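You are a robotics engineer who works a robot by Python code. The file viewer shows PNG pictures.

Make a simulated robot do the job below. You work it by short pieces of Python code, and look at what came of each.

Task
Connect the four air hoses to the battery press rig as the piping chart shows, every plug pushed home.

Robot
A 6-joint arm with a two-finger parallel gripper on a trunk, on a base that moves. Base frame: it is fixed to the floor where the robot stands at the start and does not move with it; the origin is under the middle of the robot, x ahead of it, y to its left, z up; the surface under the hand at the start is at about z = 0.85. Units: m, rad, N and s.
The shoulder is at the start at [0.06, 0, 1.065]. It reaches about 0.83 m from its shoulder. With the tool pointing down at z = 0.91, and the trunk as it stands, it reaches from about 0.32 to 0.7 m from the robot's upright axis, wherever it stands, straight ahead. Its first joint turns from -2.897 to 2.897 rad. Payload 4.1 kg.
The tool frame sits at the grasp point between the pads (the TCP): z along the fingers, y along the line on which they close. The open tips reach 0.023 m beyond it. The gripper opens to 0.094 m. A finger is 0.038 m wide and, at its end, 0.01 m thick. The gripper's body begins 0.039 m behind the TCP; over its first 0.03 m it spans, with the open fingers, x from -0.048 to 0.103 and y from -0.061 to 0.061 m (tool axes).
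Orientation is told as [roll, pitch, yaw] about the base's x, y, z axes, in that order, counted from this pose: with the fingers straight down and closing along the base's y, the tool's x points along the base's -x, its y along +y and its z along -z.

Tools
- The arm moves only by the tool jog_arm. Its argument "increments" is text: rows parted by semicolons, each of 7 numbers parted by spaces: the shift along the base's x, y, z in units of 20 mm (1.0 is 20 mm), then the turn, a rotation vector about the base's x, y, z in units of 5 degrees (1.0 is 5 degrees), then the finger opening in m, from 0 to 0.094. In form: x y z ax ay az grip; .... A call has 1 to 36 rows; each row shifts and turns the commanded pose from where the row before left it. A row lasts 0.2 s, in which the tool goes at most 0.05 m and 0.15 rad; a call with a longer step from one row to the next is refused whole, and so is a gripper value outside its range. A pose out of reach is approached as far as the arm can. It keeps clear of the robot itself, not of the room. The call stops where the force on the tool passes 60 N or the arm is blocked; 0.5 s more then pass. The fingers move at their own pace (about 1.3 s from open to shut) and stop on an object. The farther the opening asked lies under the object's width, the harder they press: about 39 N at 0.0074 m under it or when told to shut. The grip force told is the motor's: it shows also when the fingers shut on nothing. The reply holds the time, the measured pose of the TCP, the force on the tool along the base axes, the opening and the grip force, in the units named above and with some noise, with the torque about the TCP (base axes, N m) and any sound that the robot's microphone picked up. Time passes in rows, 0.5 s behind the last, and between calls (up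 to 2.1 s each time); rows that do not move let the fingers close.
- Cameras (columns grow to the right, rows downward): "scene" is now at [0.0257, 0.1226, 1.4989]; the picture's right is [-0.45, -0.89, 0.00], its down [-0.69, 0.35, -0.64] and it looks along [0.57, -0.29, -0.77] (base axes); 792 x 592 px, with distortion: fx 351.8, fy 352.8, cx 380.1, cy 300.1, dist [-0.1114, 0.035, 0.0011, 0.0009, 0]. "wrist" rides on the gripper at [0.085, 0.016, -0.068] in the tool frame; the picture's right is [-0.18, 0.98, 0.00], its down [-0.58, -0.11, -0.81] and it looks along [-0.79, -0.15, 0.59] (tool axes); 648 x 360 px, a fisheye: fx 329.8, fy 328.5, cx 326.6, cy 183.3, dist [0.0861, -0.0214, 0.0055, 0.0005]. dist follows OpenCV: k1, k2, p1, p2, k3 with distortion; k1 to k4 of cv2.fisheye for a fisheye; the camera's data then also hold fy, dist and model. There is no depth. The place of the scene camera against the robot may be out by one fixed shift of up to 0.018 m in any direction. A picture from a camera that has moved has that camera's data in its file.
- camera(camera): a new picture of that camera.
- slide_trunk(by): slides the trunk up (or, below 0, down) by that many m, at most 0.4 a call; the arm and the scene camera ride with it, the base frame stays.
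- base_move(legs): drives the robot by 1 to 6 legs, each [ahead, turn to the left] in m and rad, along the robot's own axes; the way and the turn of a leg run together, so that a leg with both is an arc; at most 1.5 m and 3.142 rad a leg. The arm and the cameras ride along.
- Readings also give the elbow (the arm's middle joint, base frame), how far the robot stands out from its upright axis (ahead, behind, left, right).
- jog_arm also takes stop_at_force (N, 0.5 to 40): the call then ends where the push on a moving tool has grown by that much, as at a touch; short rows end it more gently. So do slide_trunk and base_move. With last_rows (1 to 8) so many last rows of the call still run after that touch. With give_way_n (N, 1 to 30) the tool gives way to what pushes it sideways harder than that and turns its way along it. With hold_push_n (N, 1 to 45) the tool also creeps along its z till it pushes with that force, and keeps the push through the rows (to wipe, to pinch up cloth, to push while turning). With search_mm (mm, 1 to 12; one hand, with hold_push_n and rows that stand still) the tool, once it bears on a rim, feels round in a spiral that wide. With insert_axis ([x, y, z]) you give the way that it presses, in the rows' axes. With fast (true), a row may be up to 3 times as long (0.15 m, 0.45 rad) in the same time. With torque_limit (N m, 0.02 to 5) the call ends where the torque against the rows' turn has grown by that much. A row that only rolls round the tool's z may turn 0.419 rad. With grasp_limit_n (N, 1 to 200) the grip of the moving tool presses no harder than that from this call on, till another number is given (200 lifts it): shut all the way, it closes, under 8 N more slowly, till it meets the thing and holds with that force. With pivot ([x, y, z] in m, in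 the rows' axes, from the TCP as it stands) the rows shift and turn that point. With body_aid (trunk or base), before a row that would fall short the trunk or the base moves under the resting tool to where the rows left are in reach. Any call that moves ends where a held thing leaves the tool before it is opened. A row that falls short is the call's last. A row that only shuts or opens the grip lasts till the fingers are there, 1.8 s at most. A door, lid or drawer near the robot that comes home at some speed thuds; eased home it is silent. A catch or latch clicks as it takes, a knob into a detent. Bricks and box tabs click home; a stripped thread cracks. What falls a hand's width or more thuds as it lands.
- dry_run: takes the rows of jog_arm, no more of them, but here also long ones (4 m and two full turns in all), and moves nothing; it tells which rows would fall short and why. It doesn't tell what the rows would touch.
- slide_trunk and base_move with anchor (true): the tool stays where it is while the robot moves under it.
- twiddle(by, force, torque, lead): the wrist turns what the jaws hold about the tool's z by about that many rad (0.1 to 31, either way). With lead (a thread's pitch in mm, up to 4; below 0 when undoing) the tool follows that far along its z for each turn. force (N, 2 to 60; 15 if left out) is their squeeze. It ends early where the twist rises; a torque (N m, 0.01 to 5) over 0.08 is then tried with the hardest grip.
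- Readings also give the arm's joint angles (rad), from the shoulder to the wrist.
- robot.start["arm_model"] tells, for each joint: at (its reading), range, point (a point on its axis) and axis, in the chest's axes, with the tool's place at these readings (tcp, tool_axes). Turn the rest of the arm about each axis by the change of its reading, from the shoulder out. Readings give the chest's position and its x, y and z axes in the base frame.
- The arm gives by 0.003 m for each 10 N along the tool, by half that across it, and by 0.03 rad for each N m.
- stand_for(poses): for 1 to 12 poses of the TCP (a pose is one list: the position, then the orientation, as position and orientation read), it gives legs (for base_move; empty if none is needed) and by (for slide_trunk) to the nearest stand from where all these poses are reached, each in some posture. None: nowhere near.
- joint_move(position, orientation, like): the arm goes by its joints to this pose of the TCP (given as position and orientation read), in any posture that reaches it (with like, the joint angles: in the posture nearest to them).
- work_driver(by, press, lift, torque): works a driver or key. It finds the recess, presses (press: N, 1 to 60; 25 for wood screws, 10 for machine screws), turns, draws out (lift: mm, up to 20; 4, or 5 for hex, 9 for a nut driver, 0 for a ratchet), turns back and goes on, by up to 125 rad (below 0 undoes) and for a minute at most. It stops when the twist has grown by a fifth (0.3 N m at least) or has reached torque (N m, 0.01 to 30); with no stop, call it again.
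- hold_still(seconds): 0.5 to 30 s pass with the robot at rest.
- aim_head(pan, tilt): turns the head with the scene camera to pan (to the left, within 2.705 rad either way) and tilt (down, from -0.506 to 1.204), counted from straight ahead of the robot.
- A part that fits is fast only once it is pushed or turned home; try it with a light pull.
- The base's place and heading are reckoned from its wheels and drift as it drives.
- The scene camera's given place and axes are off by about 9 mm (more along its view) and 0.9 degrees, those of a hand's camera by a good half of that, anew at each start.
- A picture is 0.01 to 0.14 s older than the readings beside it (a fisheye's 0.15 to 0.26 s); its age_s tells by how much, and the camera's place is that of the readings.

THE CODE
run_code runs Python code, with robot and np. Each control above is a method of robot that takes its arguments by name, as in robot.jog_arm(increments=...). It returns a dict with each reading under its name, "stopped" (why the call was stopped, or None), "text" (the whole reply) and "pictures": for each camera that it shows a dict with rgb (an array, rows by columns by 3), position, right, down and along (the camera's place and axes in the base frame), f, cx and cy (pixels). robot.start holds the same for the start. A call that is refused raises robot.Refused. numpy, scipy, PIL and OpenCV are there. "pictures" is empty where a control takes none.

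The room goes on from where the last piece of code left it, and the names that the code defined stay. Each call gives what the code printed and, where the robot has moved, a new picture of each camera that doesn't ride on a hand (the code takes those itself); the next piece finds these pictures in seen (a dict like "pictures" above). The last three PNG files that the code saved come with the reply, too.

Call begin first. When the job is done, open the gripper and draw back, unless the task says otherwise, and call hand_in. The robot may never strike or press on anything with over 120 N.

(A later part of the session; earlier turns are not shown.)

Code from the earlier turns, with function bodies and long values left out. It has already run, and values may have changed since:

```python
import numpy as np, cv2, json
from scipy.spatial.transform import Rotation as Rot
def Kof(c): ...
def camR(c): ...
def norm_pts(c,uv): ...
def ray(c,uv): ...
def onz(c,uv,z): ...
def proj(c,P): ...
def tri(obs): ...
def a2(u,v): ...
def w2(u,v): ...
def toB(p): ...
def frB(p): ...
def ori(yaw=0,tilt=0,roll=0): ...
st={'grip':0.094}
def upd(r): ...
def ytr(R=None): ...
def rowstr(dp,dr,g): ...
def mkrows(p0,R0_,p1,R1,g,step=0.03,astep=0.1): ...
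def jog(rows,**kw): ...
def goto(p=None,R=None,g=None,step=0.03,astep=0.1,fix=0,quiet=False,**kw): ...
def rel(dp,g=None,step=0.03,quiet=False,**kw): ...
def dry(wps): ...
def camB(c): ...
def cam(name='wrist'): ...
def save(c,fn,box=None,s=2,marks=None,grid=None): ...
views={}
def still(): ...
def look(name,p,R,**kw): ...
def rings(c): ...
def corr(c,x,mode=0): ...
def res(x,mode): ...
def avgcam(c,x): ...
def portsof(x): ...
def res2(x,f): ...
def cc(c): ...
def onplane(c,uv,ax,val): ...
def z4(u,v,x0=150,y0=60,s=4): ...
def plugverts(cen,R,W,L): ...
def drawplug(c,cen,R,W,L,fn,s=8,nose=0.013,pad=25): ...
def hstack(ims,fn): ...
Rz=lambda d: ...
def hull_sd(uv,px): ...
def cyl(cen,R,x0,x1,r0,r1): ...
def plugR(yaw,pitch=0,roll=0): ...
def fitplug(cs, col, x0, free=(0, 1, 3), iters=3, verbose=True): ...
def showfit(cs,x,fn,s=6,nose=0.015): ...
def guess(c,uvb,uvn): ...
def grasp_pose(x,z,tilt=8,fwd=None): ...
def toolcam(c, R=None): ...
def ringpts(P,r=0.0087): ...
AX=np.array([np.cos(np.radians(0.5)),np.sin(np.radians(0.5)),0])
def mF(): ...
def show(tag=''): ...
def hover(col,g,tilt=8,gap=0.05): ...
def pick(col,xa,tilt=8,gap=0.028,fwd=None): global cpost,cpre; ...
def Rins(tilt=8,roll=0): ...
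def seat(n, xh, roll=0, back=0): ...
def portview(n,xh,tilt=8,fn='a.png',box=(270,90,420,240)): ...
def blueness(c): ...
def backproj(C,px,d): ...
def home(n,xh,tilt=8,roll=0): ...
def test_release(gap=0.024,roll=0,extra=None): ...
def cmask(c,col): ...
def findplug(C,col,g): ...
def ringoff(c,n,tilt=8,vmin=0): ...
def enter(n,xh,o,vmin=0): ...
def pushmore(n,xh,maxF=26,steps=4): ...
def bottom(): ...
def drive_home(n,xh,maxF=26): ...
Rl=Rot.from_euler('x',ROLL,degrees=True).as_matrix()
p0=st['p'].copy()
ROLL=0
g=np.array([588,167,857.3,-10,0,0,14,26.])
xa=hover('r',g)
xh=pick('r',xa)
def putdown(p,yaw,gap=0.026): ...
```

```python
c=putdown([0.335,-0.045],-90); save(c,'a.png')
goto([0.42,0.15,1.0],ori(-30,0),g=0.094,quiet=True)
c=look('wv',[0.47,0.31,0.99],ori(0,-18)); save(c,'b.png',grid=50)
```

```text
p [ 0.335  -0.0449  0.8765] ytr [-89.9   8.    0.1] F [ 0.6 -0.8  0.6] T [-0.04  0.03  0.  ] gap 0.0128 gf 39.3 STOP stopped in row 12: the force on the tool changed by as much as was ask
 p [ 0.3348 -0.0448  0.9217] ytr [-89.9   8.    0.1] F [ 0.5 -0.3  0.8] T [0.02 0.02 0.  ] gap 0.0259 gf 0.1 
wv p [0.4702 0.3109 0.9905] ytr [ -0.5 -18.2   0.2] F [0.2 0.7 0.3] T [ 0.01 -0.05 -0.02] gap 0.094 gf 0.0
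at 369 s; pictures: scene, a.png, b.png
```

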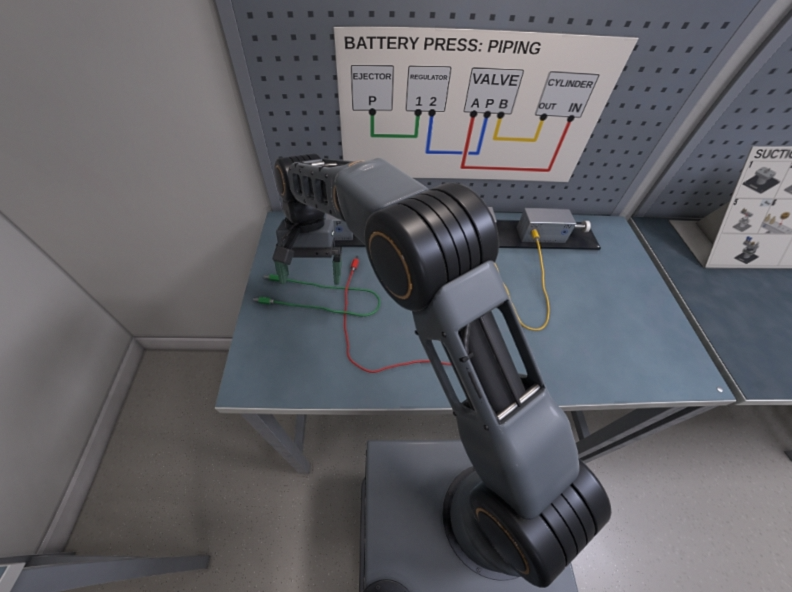

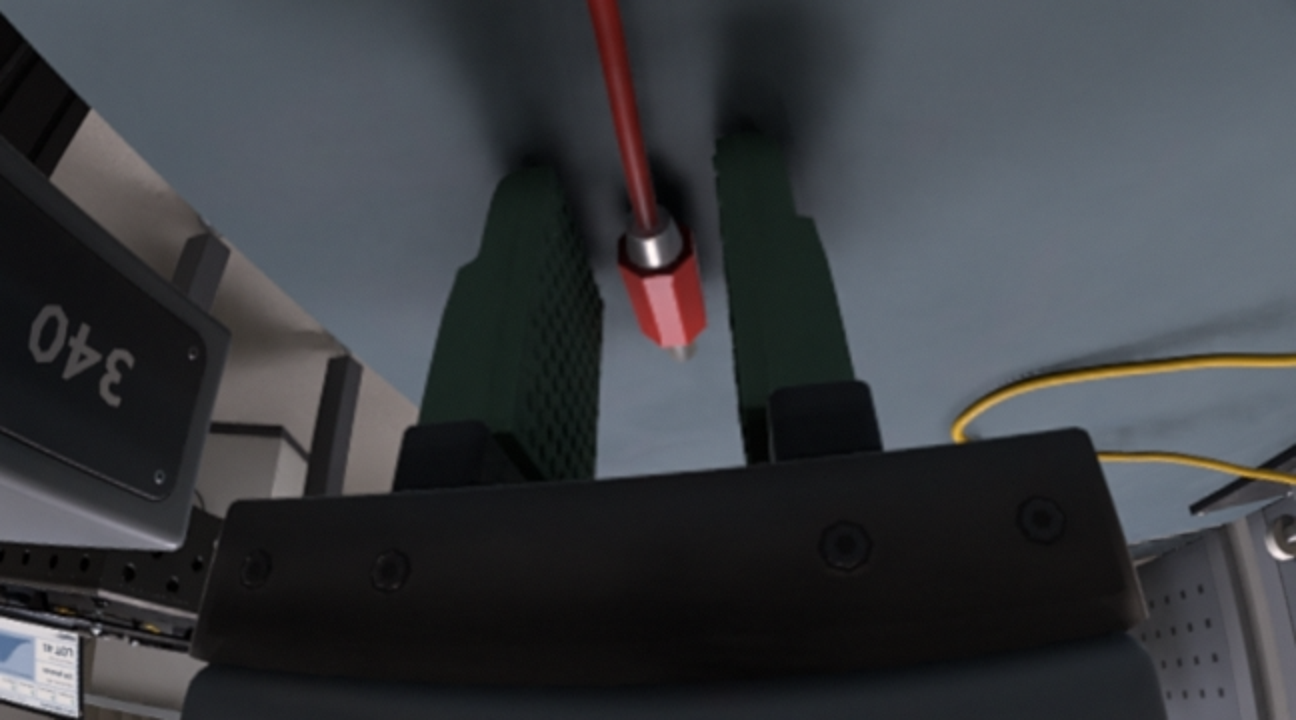

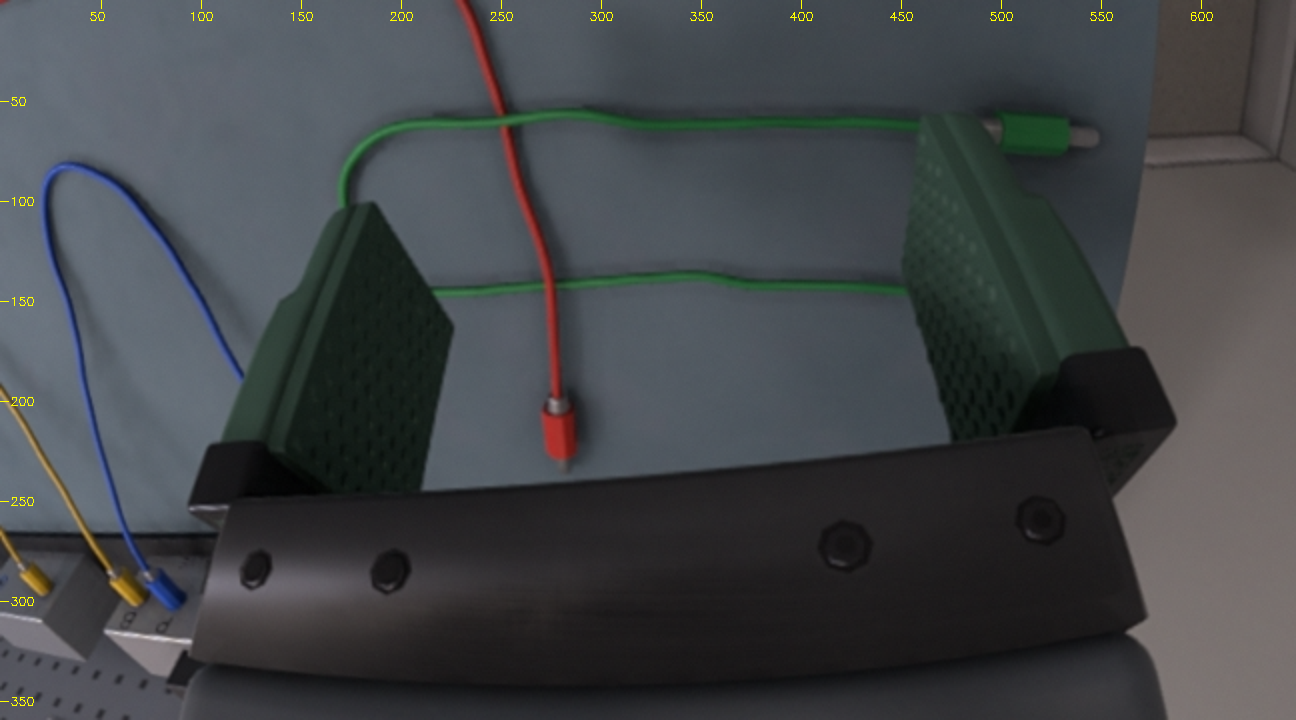

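```python
C=cc(views['wv'])
print('g2 leg',[onz(C,u,0.852).round(3) for u in((251,60),(330,62),(380,61),(430,61),(517,66))])
print('g1 leg',[onz(C,u,0.852).round(3) for u in((274,142),(330,138),(380,142),(430,144))])
g=np.array([601,235,857.3,-12,0,0,14,26.])
xa=hover('r',g)
print(dry([grasp_pose(xa,0.875),([0.55,0.30,0.92],ori(35,8)),([0.508,0.335,0.92],ori(80,8)),([0.508,0.335,0.875],ori(80,8))]))
```

```text
g2 leg [array([0.463, 0.251, 0.852]), array([0.475, 0.306, 0.852]), array([0.48 , 0.34 , 0.852]), array([0.484, 0.375, 0.852]), array([0.494, 0.442, 0.852])]
g1 leg [array([0.531, 0.25 , 0.852]), array([0.535, 0.295, 0.852]), array([0.544, 0.333, 0.852]), array([0.552, 0.373, 0.852])]
hv p [0.5808 0.2388 0.9176] ytr [-12.1   8.1  -0. ] F [ 0.3  0.4 -0.1] T [ 0.04 -0.03  0.  ] gap 0.0502 gf 0.0 
fit [603.32 235.   857.3  -11.93   0.     7.5   14.    26.  ] rms 0.071
every row is in reach
at 371 s; pictures: scene, b.png, a.png
```

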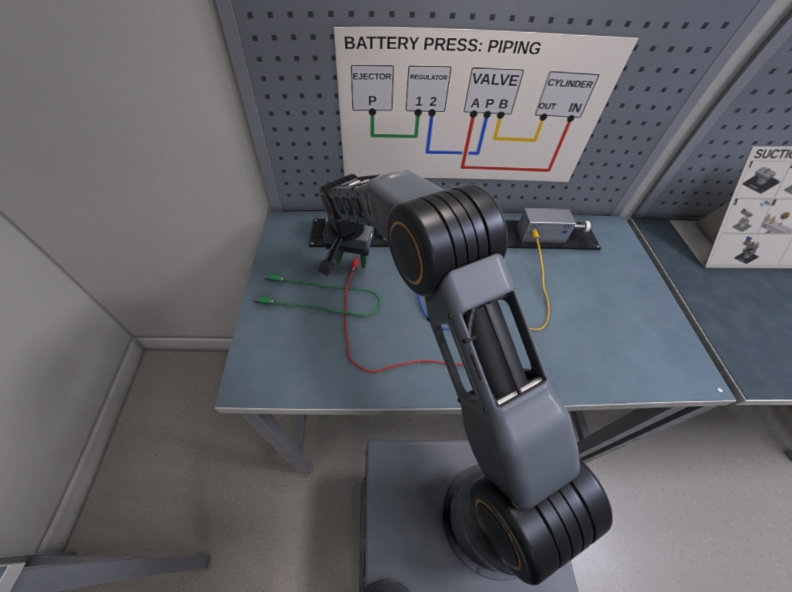

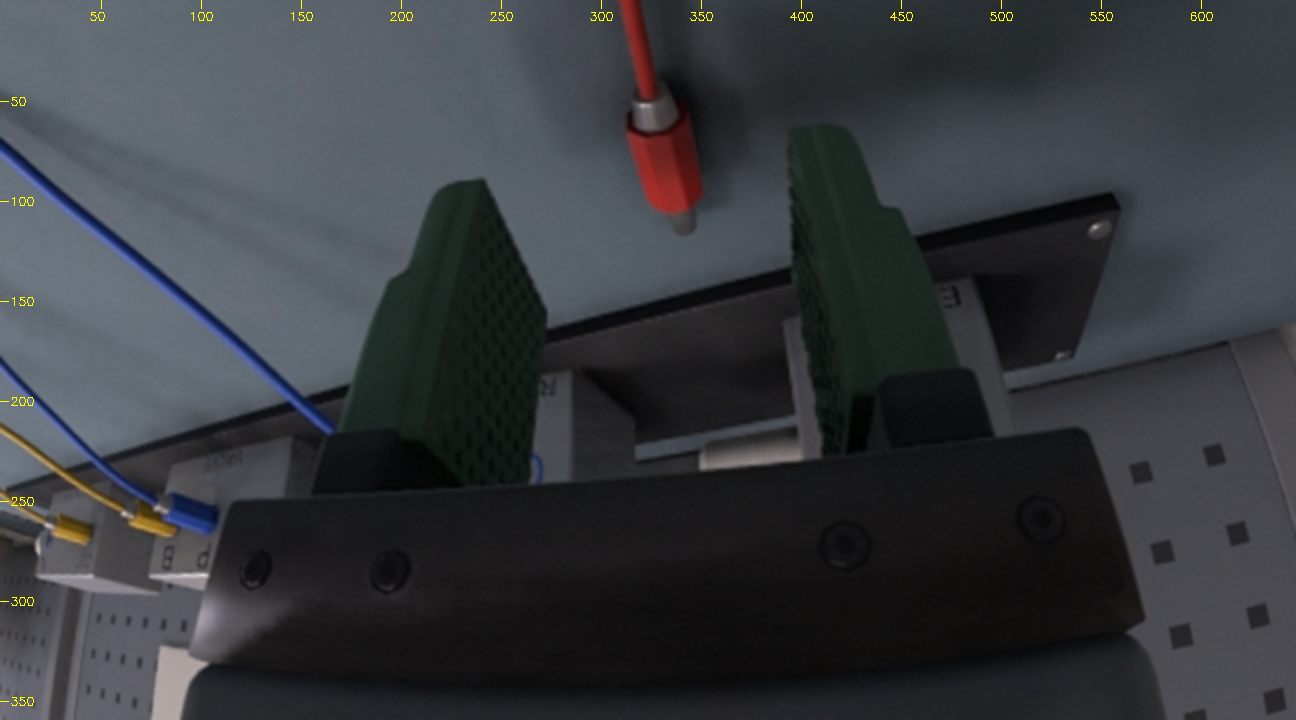

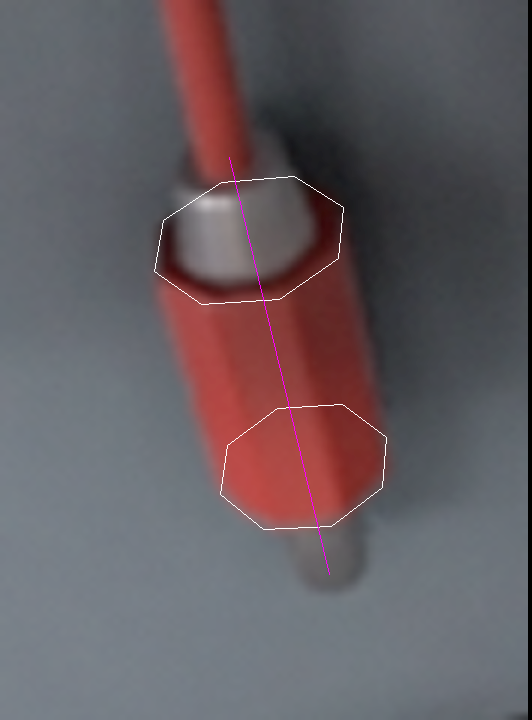

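```python
FWD=0.014
xh=pick('r',xa)
if xh is not None and 0.011<st['r']['finger_gap']<0.0145:
    rel([0,0,0.02],step=0.006,quiet=True)
    goto([0.575,0.295,0.897],ori(25,8),step=0.008,astep=0.06,quiet=True)
    goto([0.545,0.335,0.897],ori(55,8),step=0.008,astep=0.06,quiet=True)
    goto([0.511,0.350,0.895],ori(78,8),step=0.008,astep=0.06); still()
    c=cam(); save(c,'b.png',grid=50)
```

```text
low p [0.5909 0.2371 0.8876] ytr [-11.7   8.1  -0. ] F [-0.2 -0.2 -0.2] T [-0.02 -0.01 -0.01] gap 0.0341 gf 0.2 
fit [602.92 236.39 857.3  -11.96   0.     0.3   14.    26.  ] rms 0.078
 p [0.5899 0.2394 0.8749] ytr [-11.6   7.7  -0.2] F [-0.  -0.9  0.6] T [-0.03 -0.    0.02] gap 0.0283 gf 0.1 STOP stopped in row 13: the force on the tool changed by as much as was ask
 p [0.59   0.2398 0.8749] ytr [-12.1   7.6  -0.2] F [0.7 1.2 0.1] T [ 0.01  0.   -0.01] gap 0.0127 gf 39.1 
fit [ 15.52  -0.71 -18.4    0.84   0.    -1.66  14.    26.  ] rms 0.115
 p [0.5105 0.3508 0.8947] ytr [77.9  7.8 -0.1] F [ 0.4  0.4 -0.5] T [0.02 0.02 0.01] gap 0.0127 gf 38.7
at 388 s; pictures: scene, a.png, b.png
```

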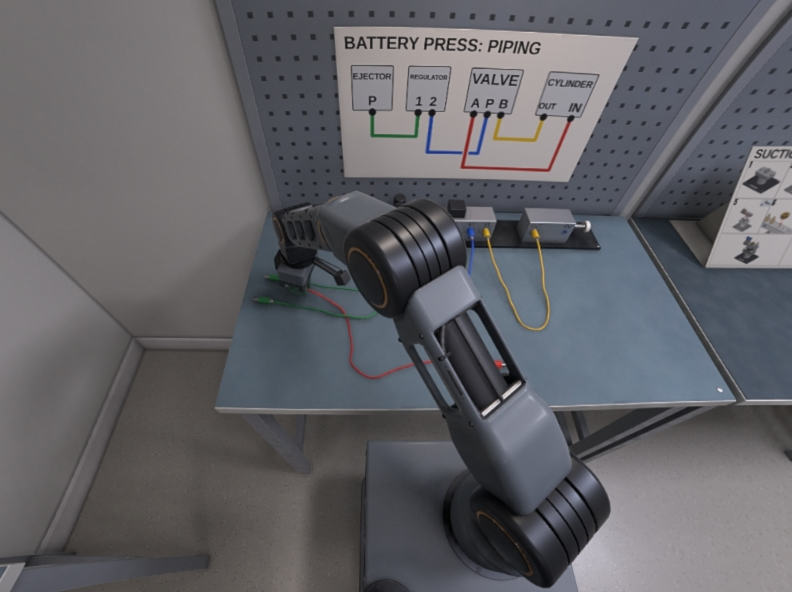

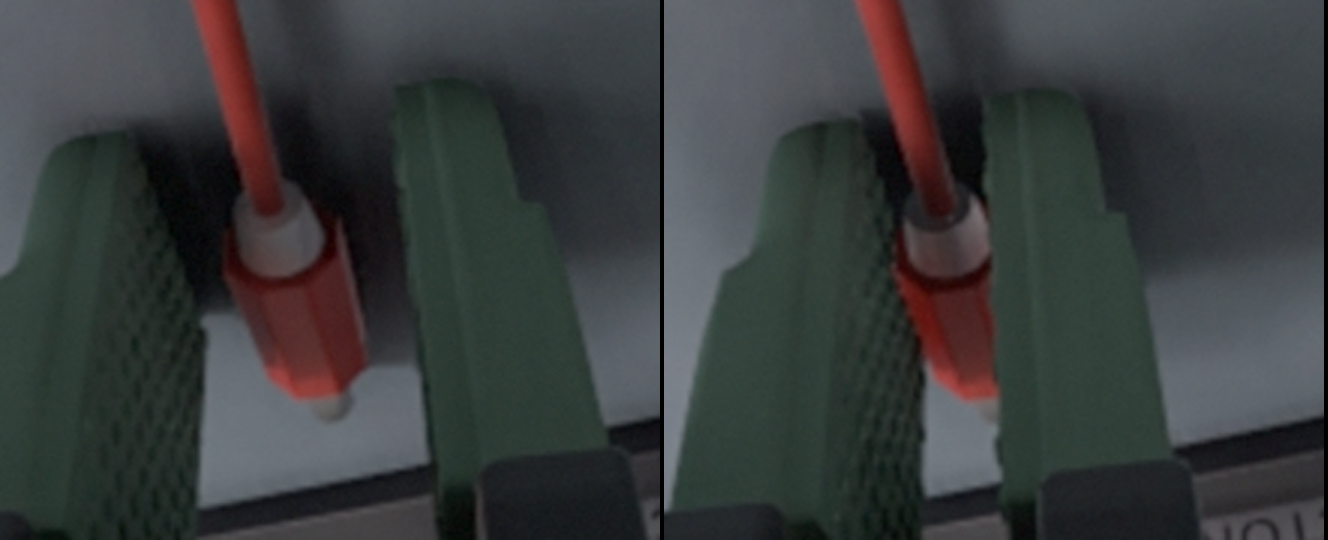

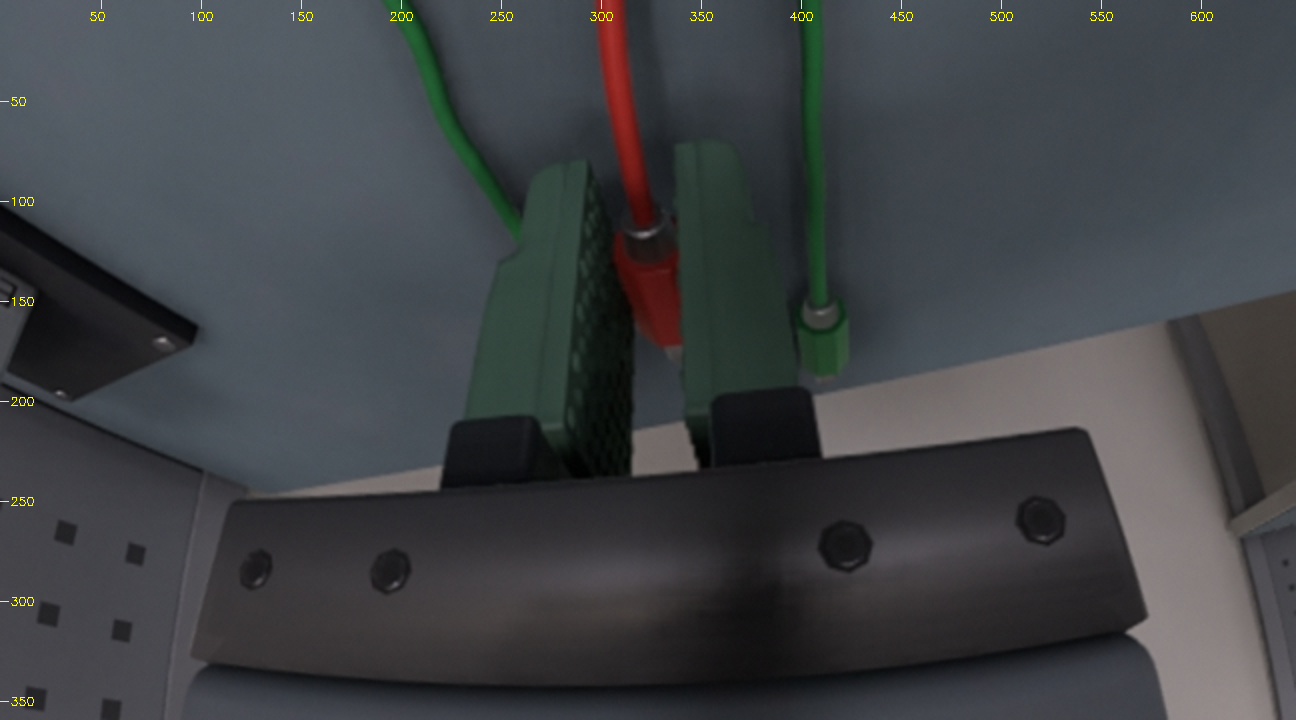

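```python
c=putdown([0.511,0.342],78,gap=0.021)
g=np.array([558,427,857.3,82,0,0,14,26.])
print(dry([grasp_pose(g,0.92,fwd=0.02),grasp_pose(g,0.875)]))
xa=hover('g',g)
```

```text
p [0.511  0.342  0.8768] ytr [77.9  7.8 -0.1] F [ 0.3  0.2 -0.1] T [-0.02  0.   -0.04] gap 0.0127 gf 38.7 STOP stopped in row 16: the force on the tool changed by as much as was ask
 p [0.5121 0.3415 0.9202] ytr [77.9  7.9 -0.1] F [ 0.8 -0.7  0.8] T [-0.02 -0.02  0.02] gap 0.0208 gf 0.0 
every row is in reach
hv p [0.5564 0.4071 0.9173] ytr [81.8  8.1  0.2] F [-0.2 -0.7  0. ] T [-0.   -0.04  0.03] gap 0.0498 gf 0.1 
fit [559.37 425.8  857.3   80.56   0.     2.52  14.    26.  ] rms 0.041
at 398 s; pictures: scene, b.png, a.png
```

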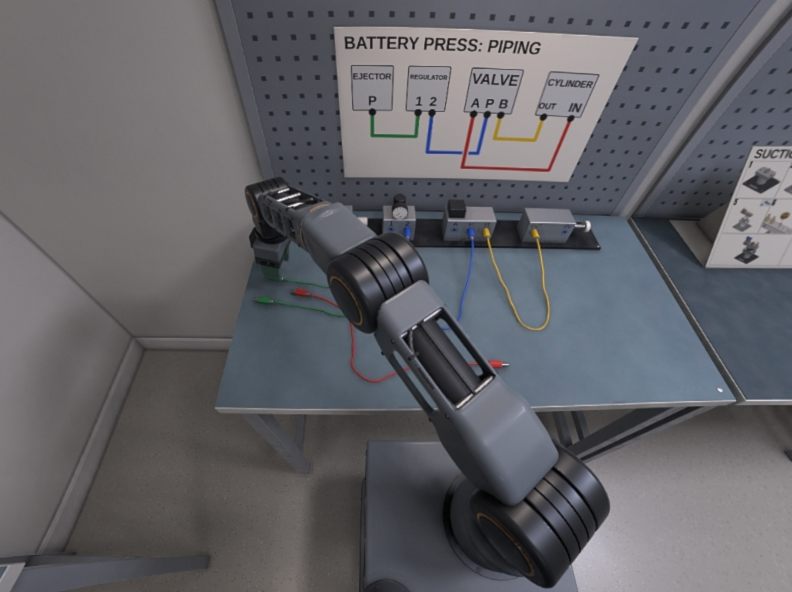

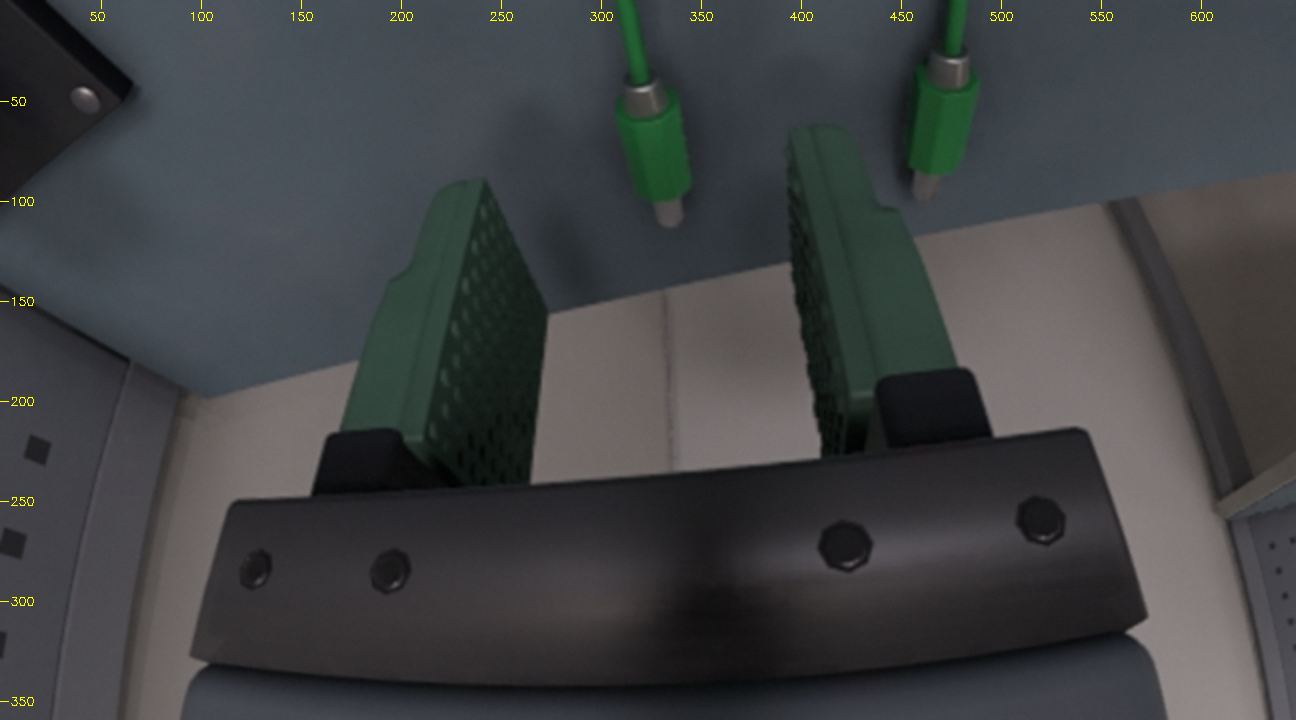

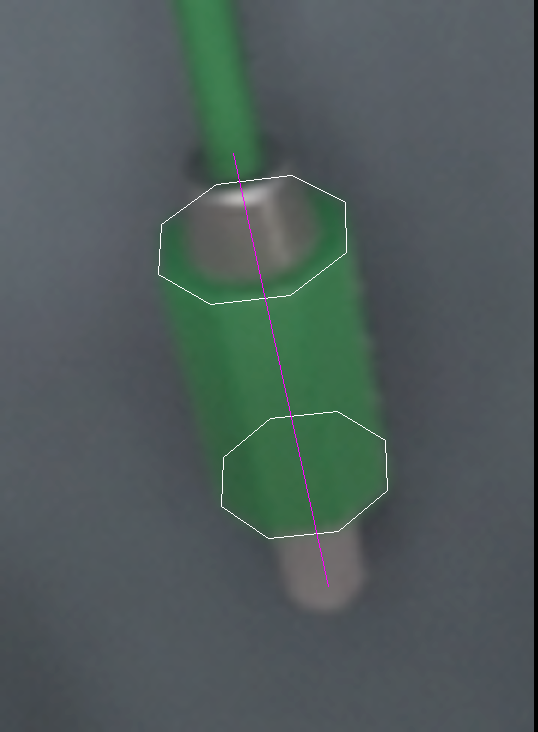

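```python
FWD=0.015
xh=pick('g',xa,gap=0.026)
ROLL=-18
if xh is not None and 0.011<st['r']['finger_gap']<0.0145:
    W=[(st['p']+[0,-0.01,0.04],st['R']),([0.565,0.35,0.97],ori(70,8)),([0.55,0.25,1.01],ori(45,8)),([0.51,0.14,1.01],ori(10,8)),([0.53,0.14,0.95],ori(0,8)),(seat('1',xh,ROLL,0.06),Rins(8,ROLL))]
    t=dry(W+[(seat('1',xh,ROLL,-0.008),Rins(8,ROLL))]); print(t)
    if t.startswith('every'):
        for p_,R_ in W: goto(p_,R_,step=0.012,astep=0.08,quiet=True)
        show()
```

```text
low p [0.5581 0.4113 0.8885] ytr [80.3  7.9 -0.3] F [ 0.6 -0.5  0. ] T [-0.01 -0.   -0.02] gap 0.0337 gf 0.1 
fit [558.88 426.12 857.3   80.23   0.    -0.23  14.    26.  ] rms 0.041
 p [0.5568 0.4112 0.8765] ytr [80.2  7.8  0.2] F [-0.5 -0.2  1.3] T [-0.04  0.01  0.01] gap 0.0258 gf 0.0 STOP stopped in row 13: the force on the tool changed by as much as was ask
 p [0.5569 0.4113 0.8765] ytr [80.2  7.8  0.2] F [1.2 0.  0.7] T [-0.06 -0.02  0.  ] gap 0.0128 gf 39.0 
fit [ 14.72  -0.19 -18.4    0.1    0.    -1.25  14.    26.  ] rms 0.062
every row is in reach
 p [0.5961 0.1493 0.9178] ytr [  2.6   7.2 -18. ] F [-0.2 -0.1 -0.9] T [-0.02 -0.02 -0.03] gap 0.0128 gf 39.0
at 417 s; pictures: scene, a.png
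```

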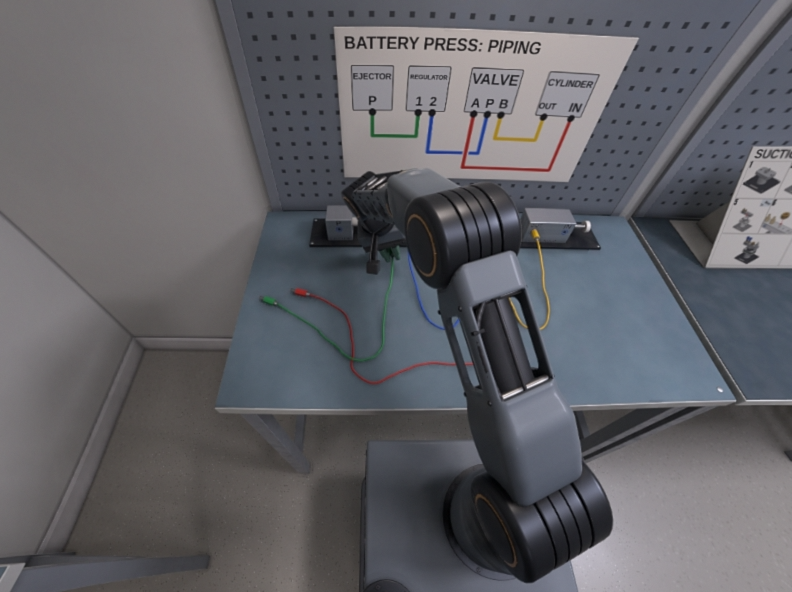

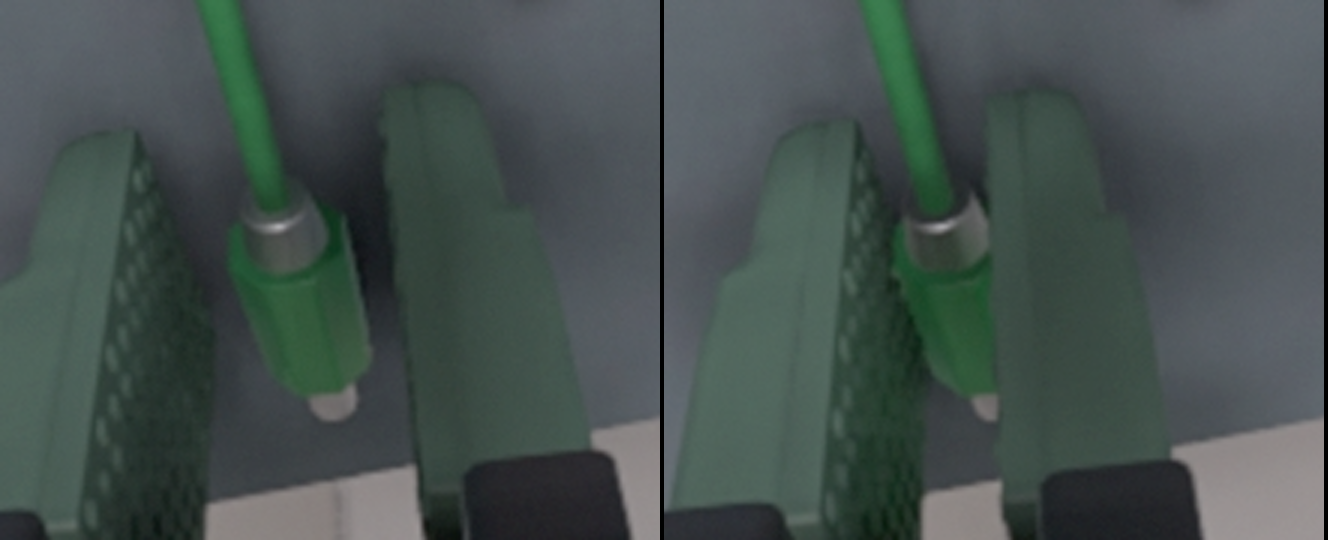

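```python
xh[0]=14.2
goto(seat('1',xh,ROLL,0.022),Rins(8,ROLL),step=0.005,stop_at_force=5); still(); show()
c=portview('1',xh); o=ringoff(c,'1',vmin=172); save(c,'b.png')
```

```text
p [0.6346 0.1515 0.9167] ytr [  3.2   7.7 -17.7] F [-0.   0.1 -1.3] T [ 0.01 -0.01  0.02] gap 0.0128 gf 38.5 
 p [0.6342 0.1515 0.9167] ytr [  3.2   7.7 -17.8] F [-0.5  0.2 -0.7] T [-0.    0.03 -0.01] gap 0.0128 gf 38.7 
model ring vs expected ring centre px [342.2901 180.6204] [344.1491 180.7432]
ring offset mm (hand y,z) [-0.98  0.1 ] n 166 d 0.0497 kinematic [22.9 -0.5  0.2]
at 419 s; pictures: scene, a.png, b.png
```

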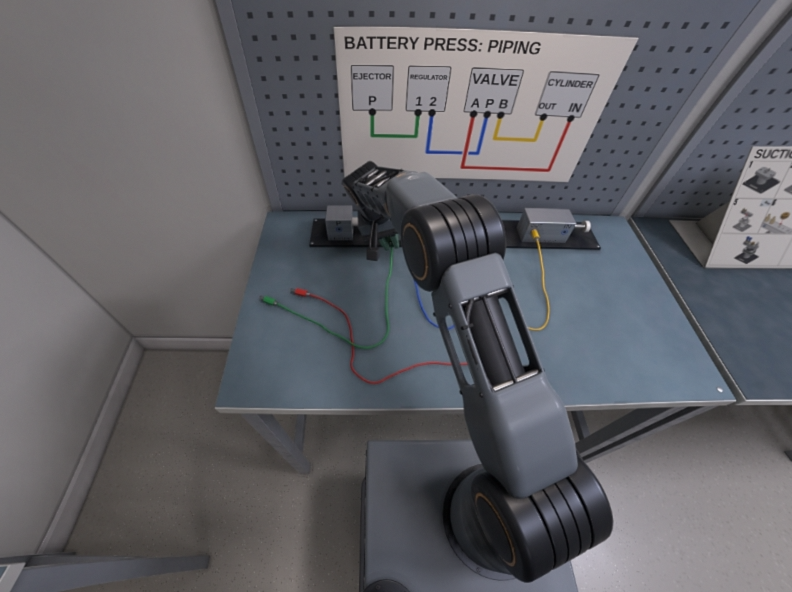

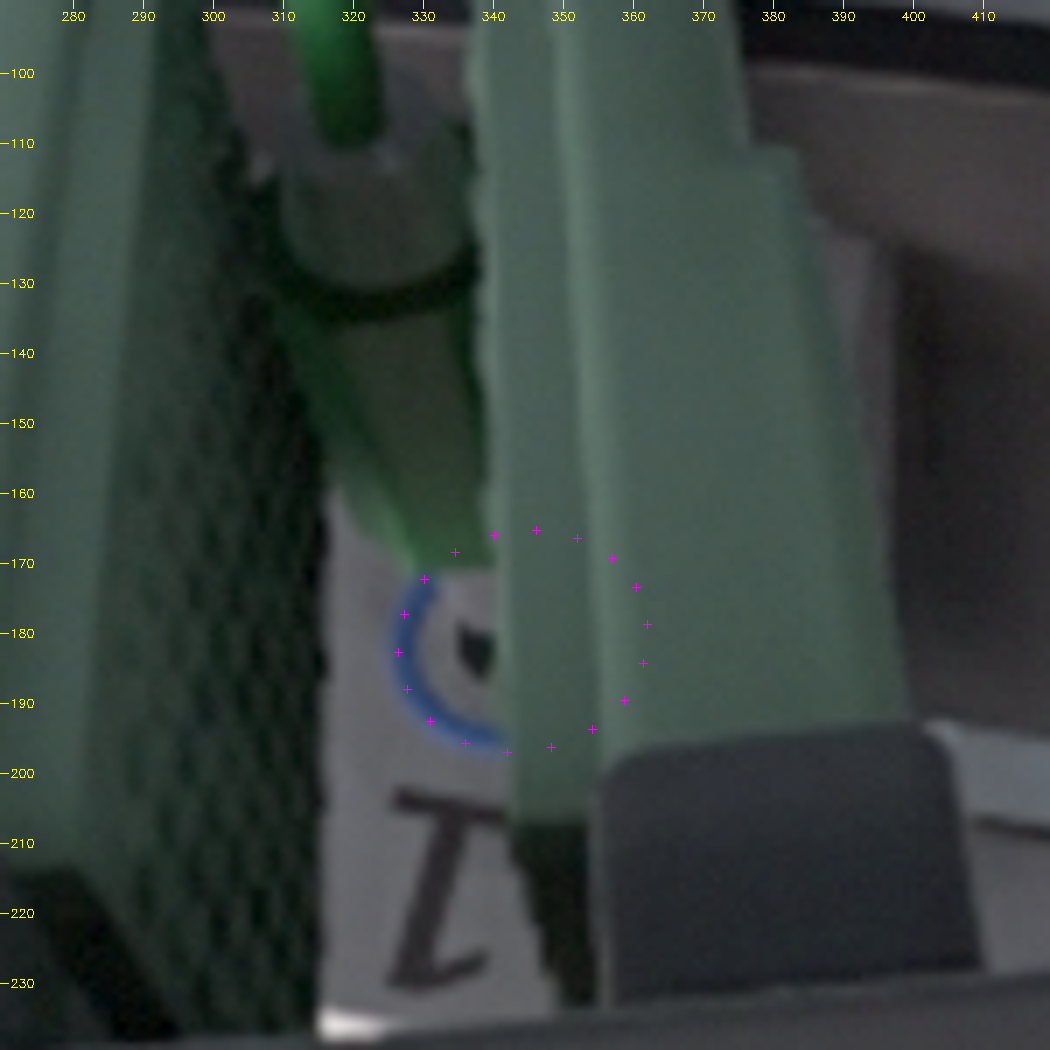

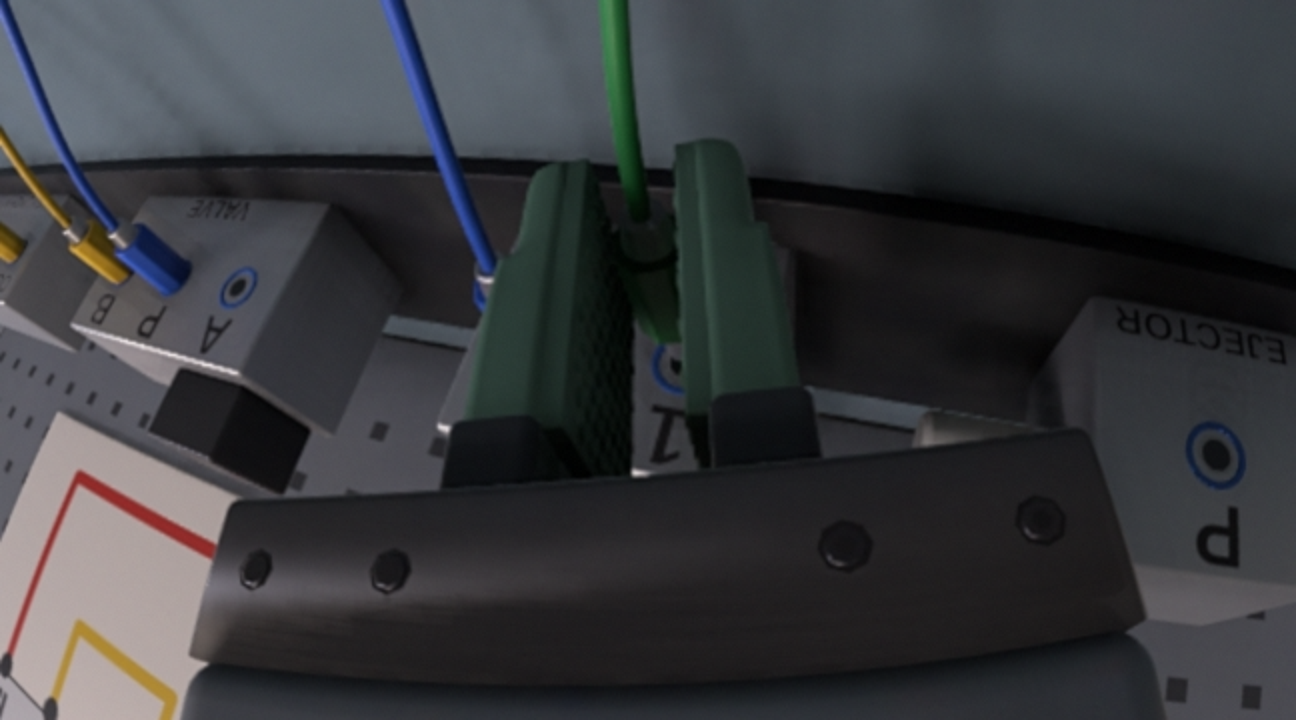

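```python
ok=enter('1',xh,o,172); print(ok)
if ok: snap=drive_home('1',xh); print('snap',snap)
```

```text
model ring vs expected ring centre px [341.7836 176.2956] [343.5137 178.5493]
ring offset mm (hand y,z) [-0.75 -0.56] n 150 d 0.0474 kinematic [20.6 -0.7 -0.8]
 p [0.6491 0.1501 0.9151] ytr [  3.    7.5 -17.9] F [ 0.3  0.1 -0.6] T [-0.05 -0.04  0.01] gap 0.0128 gf 39.4 STOP stopped in row 14: the force on the tool changed by as much as was ask
F [ 0.4174 -0.2606  0.22  ] left 0.008182632100657459
model ring vs expected ring centre px [339.6875 167.7241] [339.7225 165.4908]
True
 p [0.6542 0.1507 0.9163] ytr [  3.1   6.8 -18. ] F [-15.5  -0.7  -0.1] T [-0.02  0.3  -0.1 ] gap 0.0128 gf 38.9 
F [-15.2239  -1.5051  -0.07  ] left 0.002979288486367503
F [-11.7206  -1.3404  -1.    ] left -0.0001 T [ 0.01  0.23 -0.07] SNAP
F [-12.1929  -1.047   -0.55  ] left -0.0018 T [-0.02  0.19 -0.14] 
F [-17.2293  -1.7942   1.94  ] left -0.0018 T [-0.05  0.22 -0.15] 
model ring vs expected ring centre px [335.7    157.1476] [336.229 153.505]
snap True
at 433 s; pictures: scene, a.png
```

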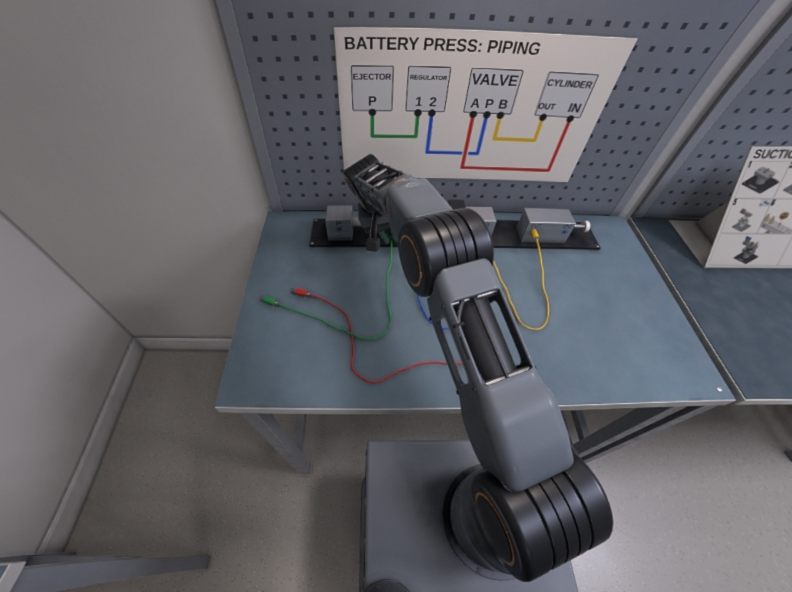

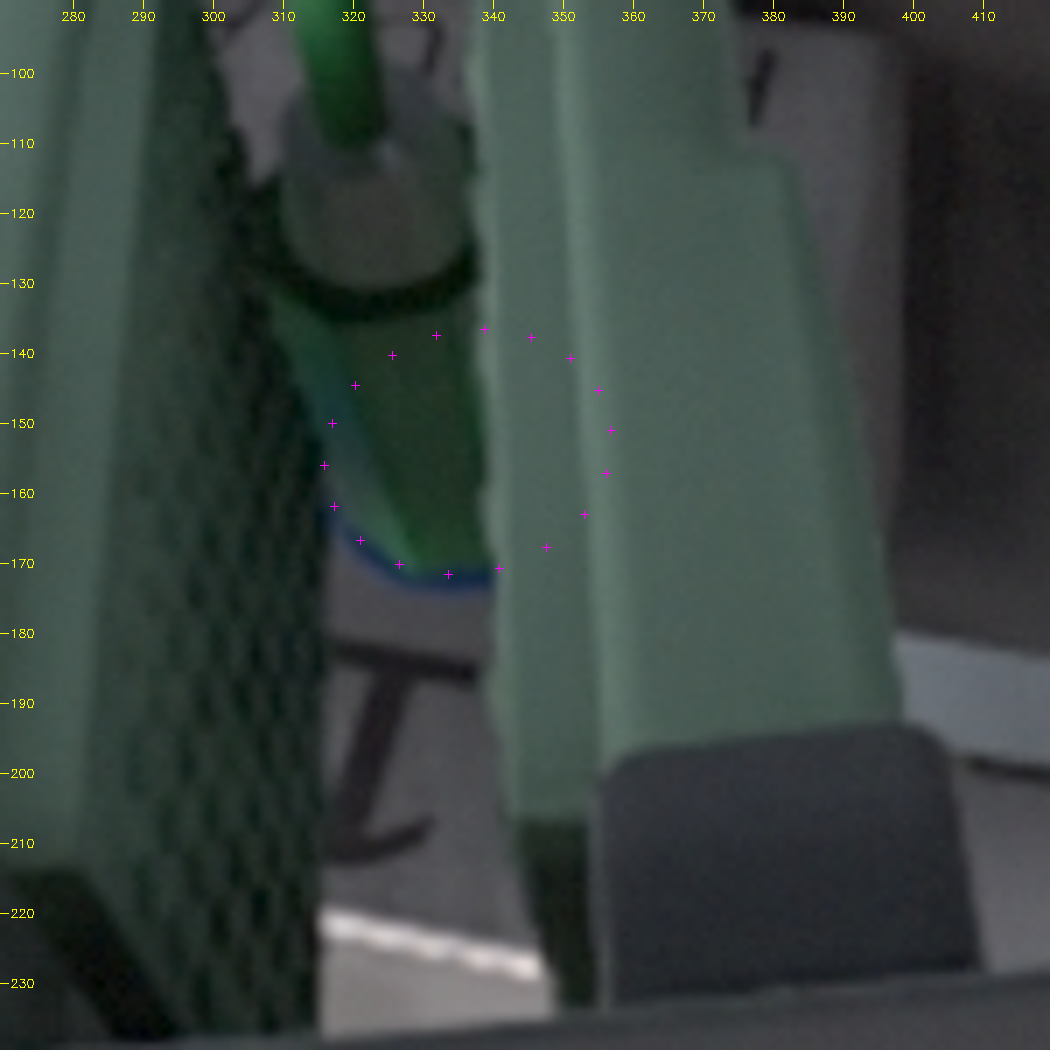

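```python
if test_release(roll=ROLL):
    ROLL=0
    goto([0.56,0.25,0.98],ori(25,8),quiet=True,g=0.05)
    S=cam('scene'); g=guess(S,(269,300),(259,297)); g[0]+=7;g[1]+=8; g[3]=65; print(g)
    print(dry([grasp_pose(g,0.96),grasp_pose(g,0.875)]))
    goto(*grasp_pose(g,0.96),quiet=True)
    xa=hover('g',g)
```

```text
pull [ 5.3889  0.1742 -2.49  ] moved [-0.0003 -0.0003 -0.0005]
eased [ 2.6563 -0.3114 -2.13  ]
 p [0.6587 0.1505 0.9165] ytr [  3.3   7.8 -17.9] F [-0.1  1.5 -0.3] T [-0.04  0.04  0.03] gap 0.0237 gf 0.0 
 p [0.6271 0.1643 0.9576] ytr [  3.3   7.8 -17.9] F [-0.1  0.5  0. ] T [-0.01  0.03  0.01] gap 0.0237 gf 0.1 
[np.float64(491.5262698214784), np.float64(425.8522408564986), 857.3, 65, 0, 0, 14, 26]
every row is in reach
hv p [0.484  0.407  0.9186] ytr [64.9  8.4 -0.1] F [-0.8  1.2 -0.6] T [-0.    0.03  0.01] gap 0.0497 gf 0.0 
fit [491.26 425.46 857.3   67.69   0.     2.13  14.    26.  ] rms 0.039
at 449 s; pictures: scene, b.png, a.png
```

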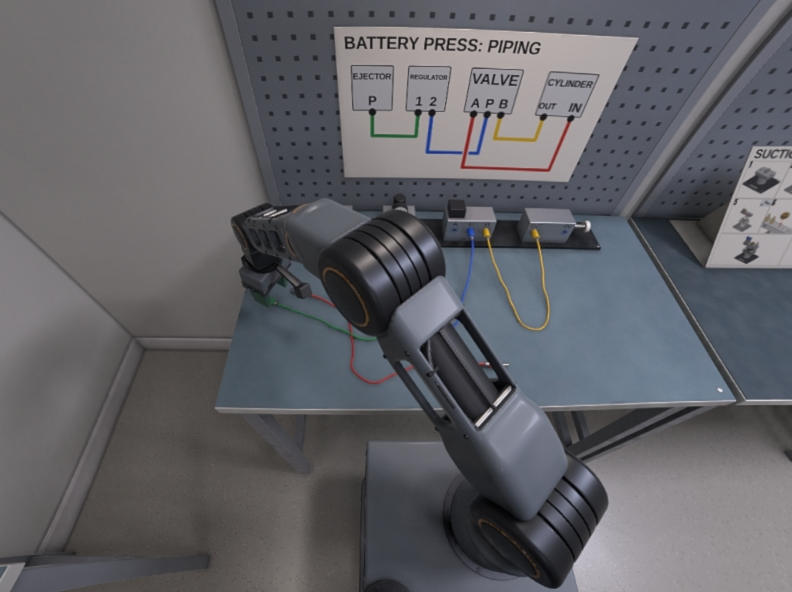

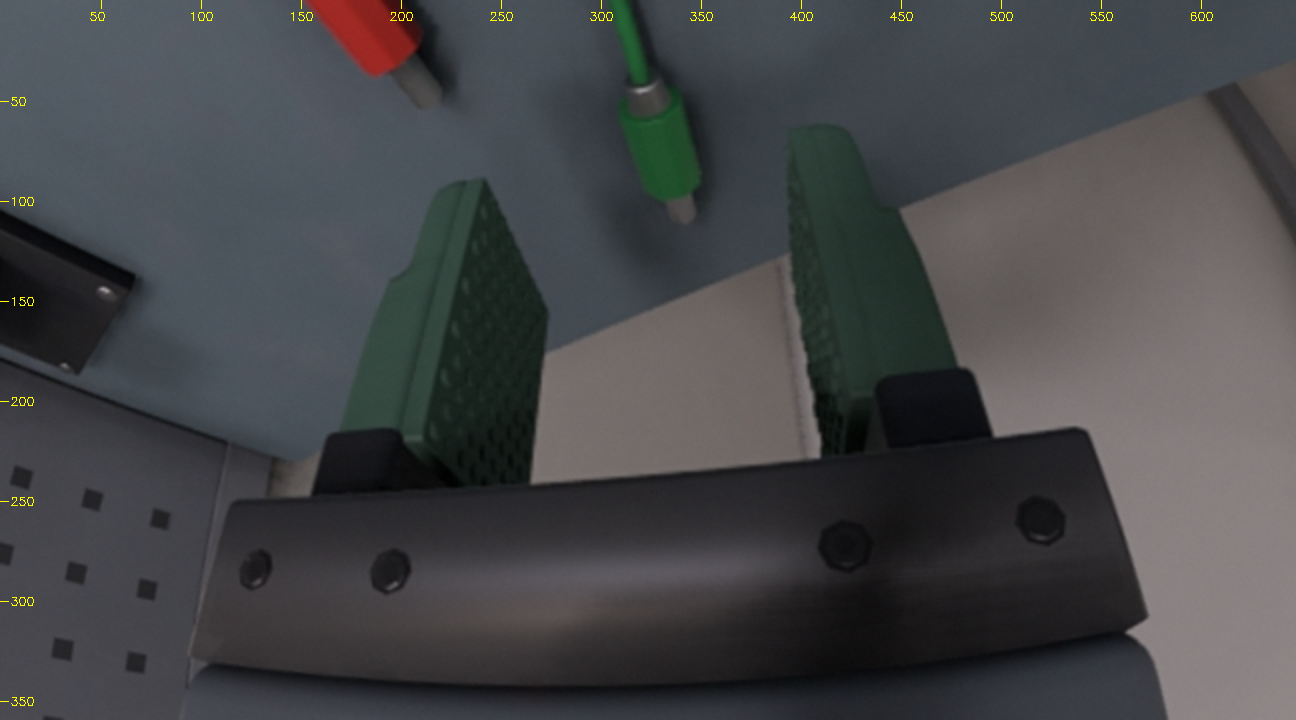

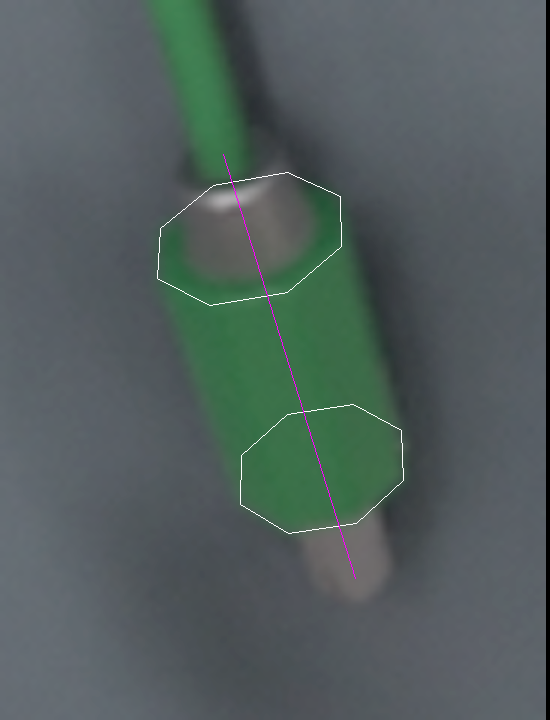

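```python
xh=pick('g',xa,gap=0.026)
if xh is not None and 0.011<st['r']['finger_gap']<0.0145:
    W=[(st['p']+[0,-0.005,0.04],st['R']),([0.48,0.36,0.99],ori(60,8)),([0.50,0.25,1.04],ori(30,8)),([0.56,0.235,0.98],ori(8,8)),(seat('E',xh,ROLL,0.05),Rins(8,ROLL))]
    t=dry(W+[(seat('E',xh,ROLL,-0.009),Rins(8,ROLL))]); print(t)
    if t.startswith('every'):
        for p_,R_ in W: goto(p_,R_,step=0.012,astep=0.08,quiet=True)
        show()
```

```text
low p [0.4863 0.4094 0.8852] ytr [67.5  8.1  0.1] F [ 0.9 -0.3 -0.3] T [ 0.   -0.01 -0.01] gap 0.0337 gf 0.0 
fit [490.8  424.61 857.3   67.16   0.    -1.01  14.    26.  ] rms 0.055
 p [0.4844 0.4113 0.8755] ytr [67.5  8.1  0.1] F [0.3 0.2 1.4] T [0.01 0.   0.02] gap 0.0261 gf 0.0 STOP stopped in row 13: the force on the tool changed by as much as was ask
 p [0.4853 0.4113 0.8767] ytr [67.5  8.1  0.1] F [0.6 0.2 0.5] T [-0.    0.03 -0.05] gap 0.0127 gf 39.0 
fit [ 15.56  -0.37 -18.4    0.52   0.     3.17  14.    26.  ] rms 0.077
every row is in reach
 p [0.6061 0.2758 0.9178] ytr [ 0.5  8.  -0.1] F [ 0.3  0.1 -0.6] T [0.02 0.01 0.04] gap 0.0127 gf 39.0
at 468 s; pictures: scene, a.png
```

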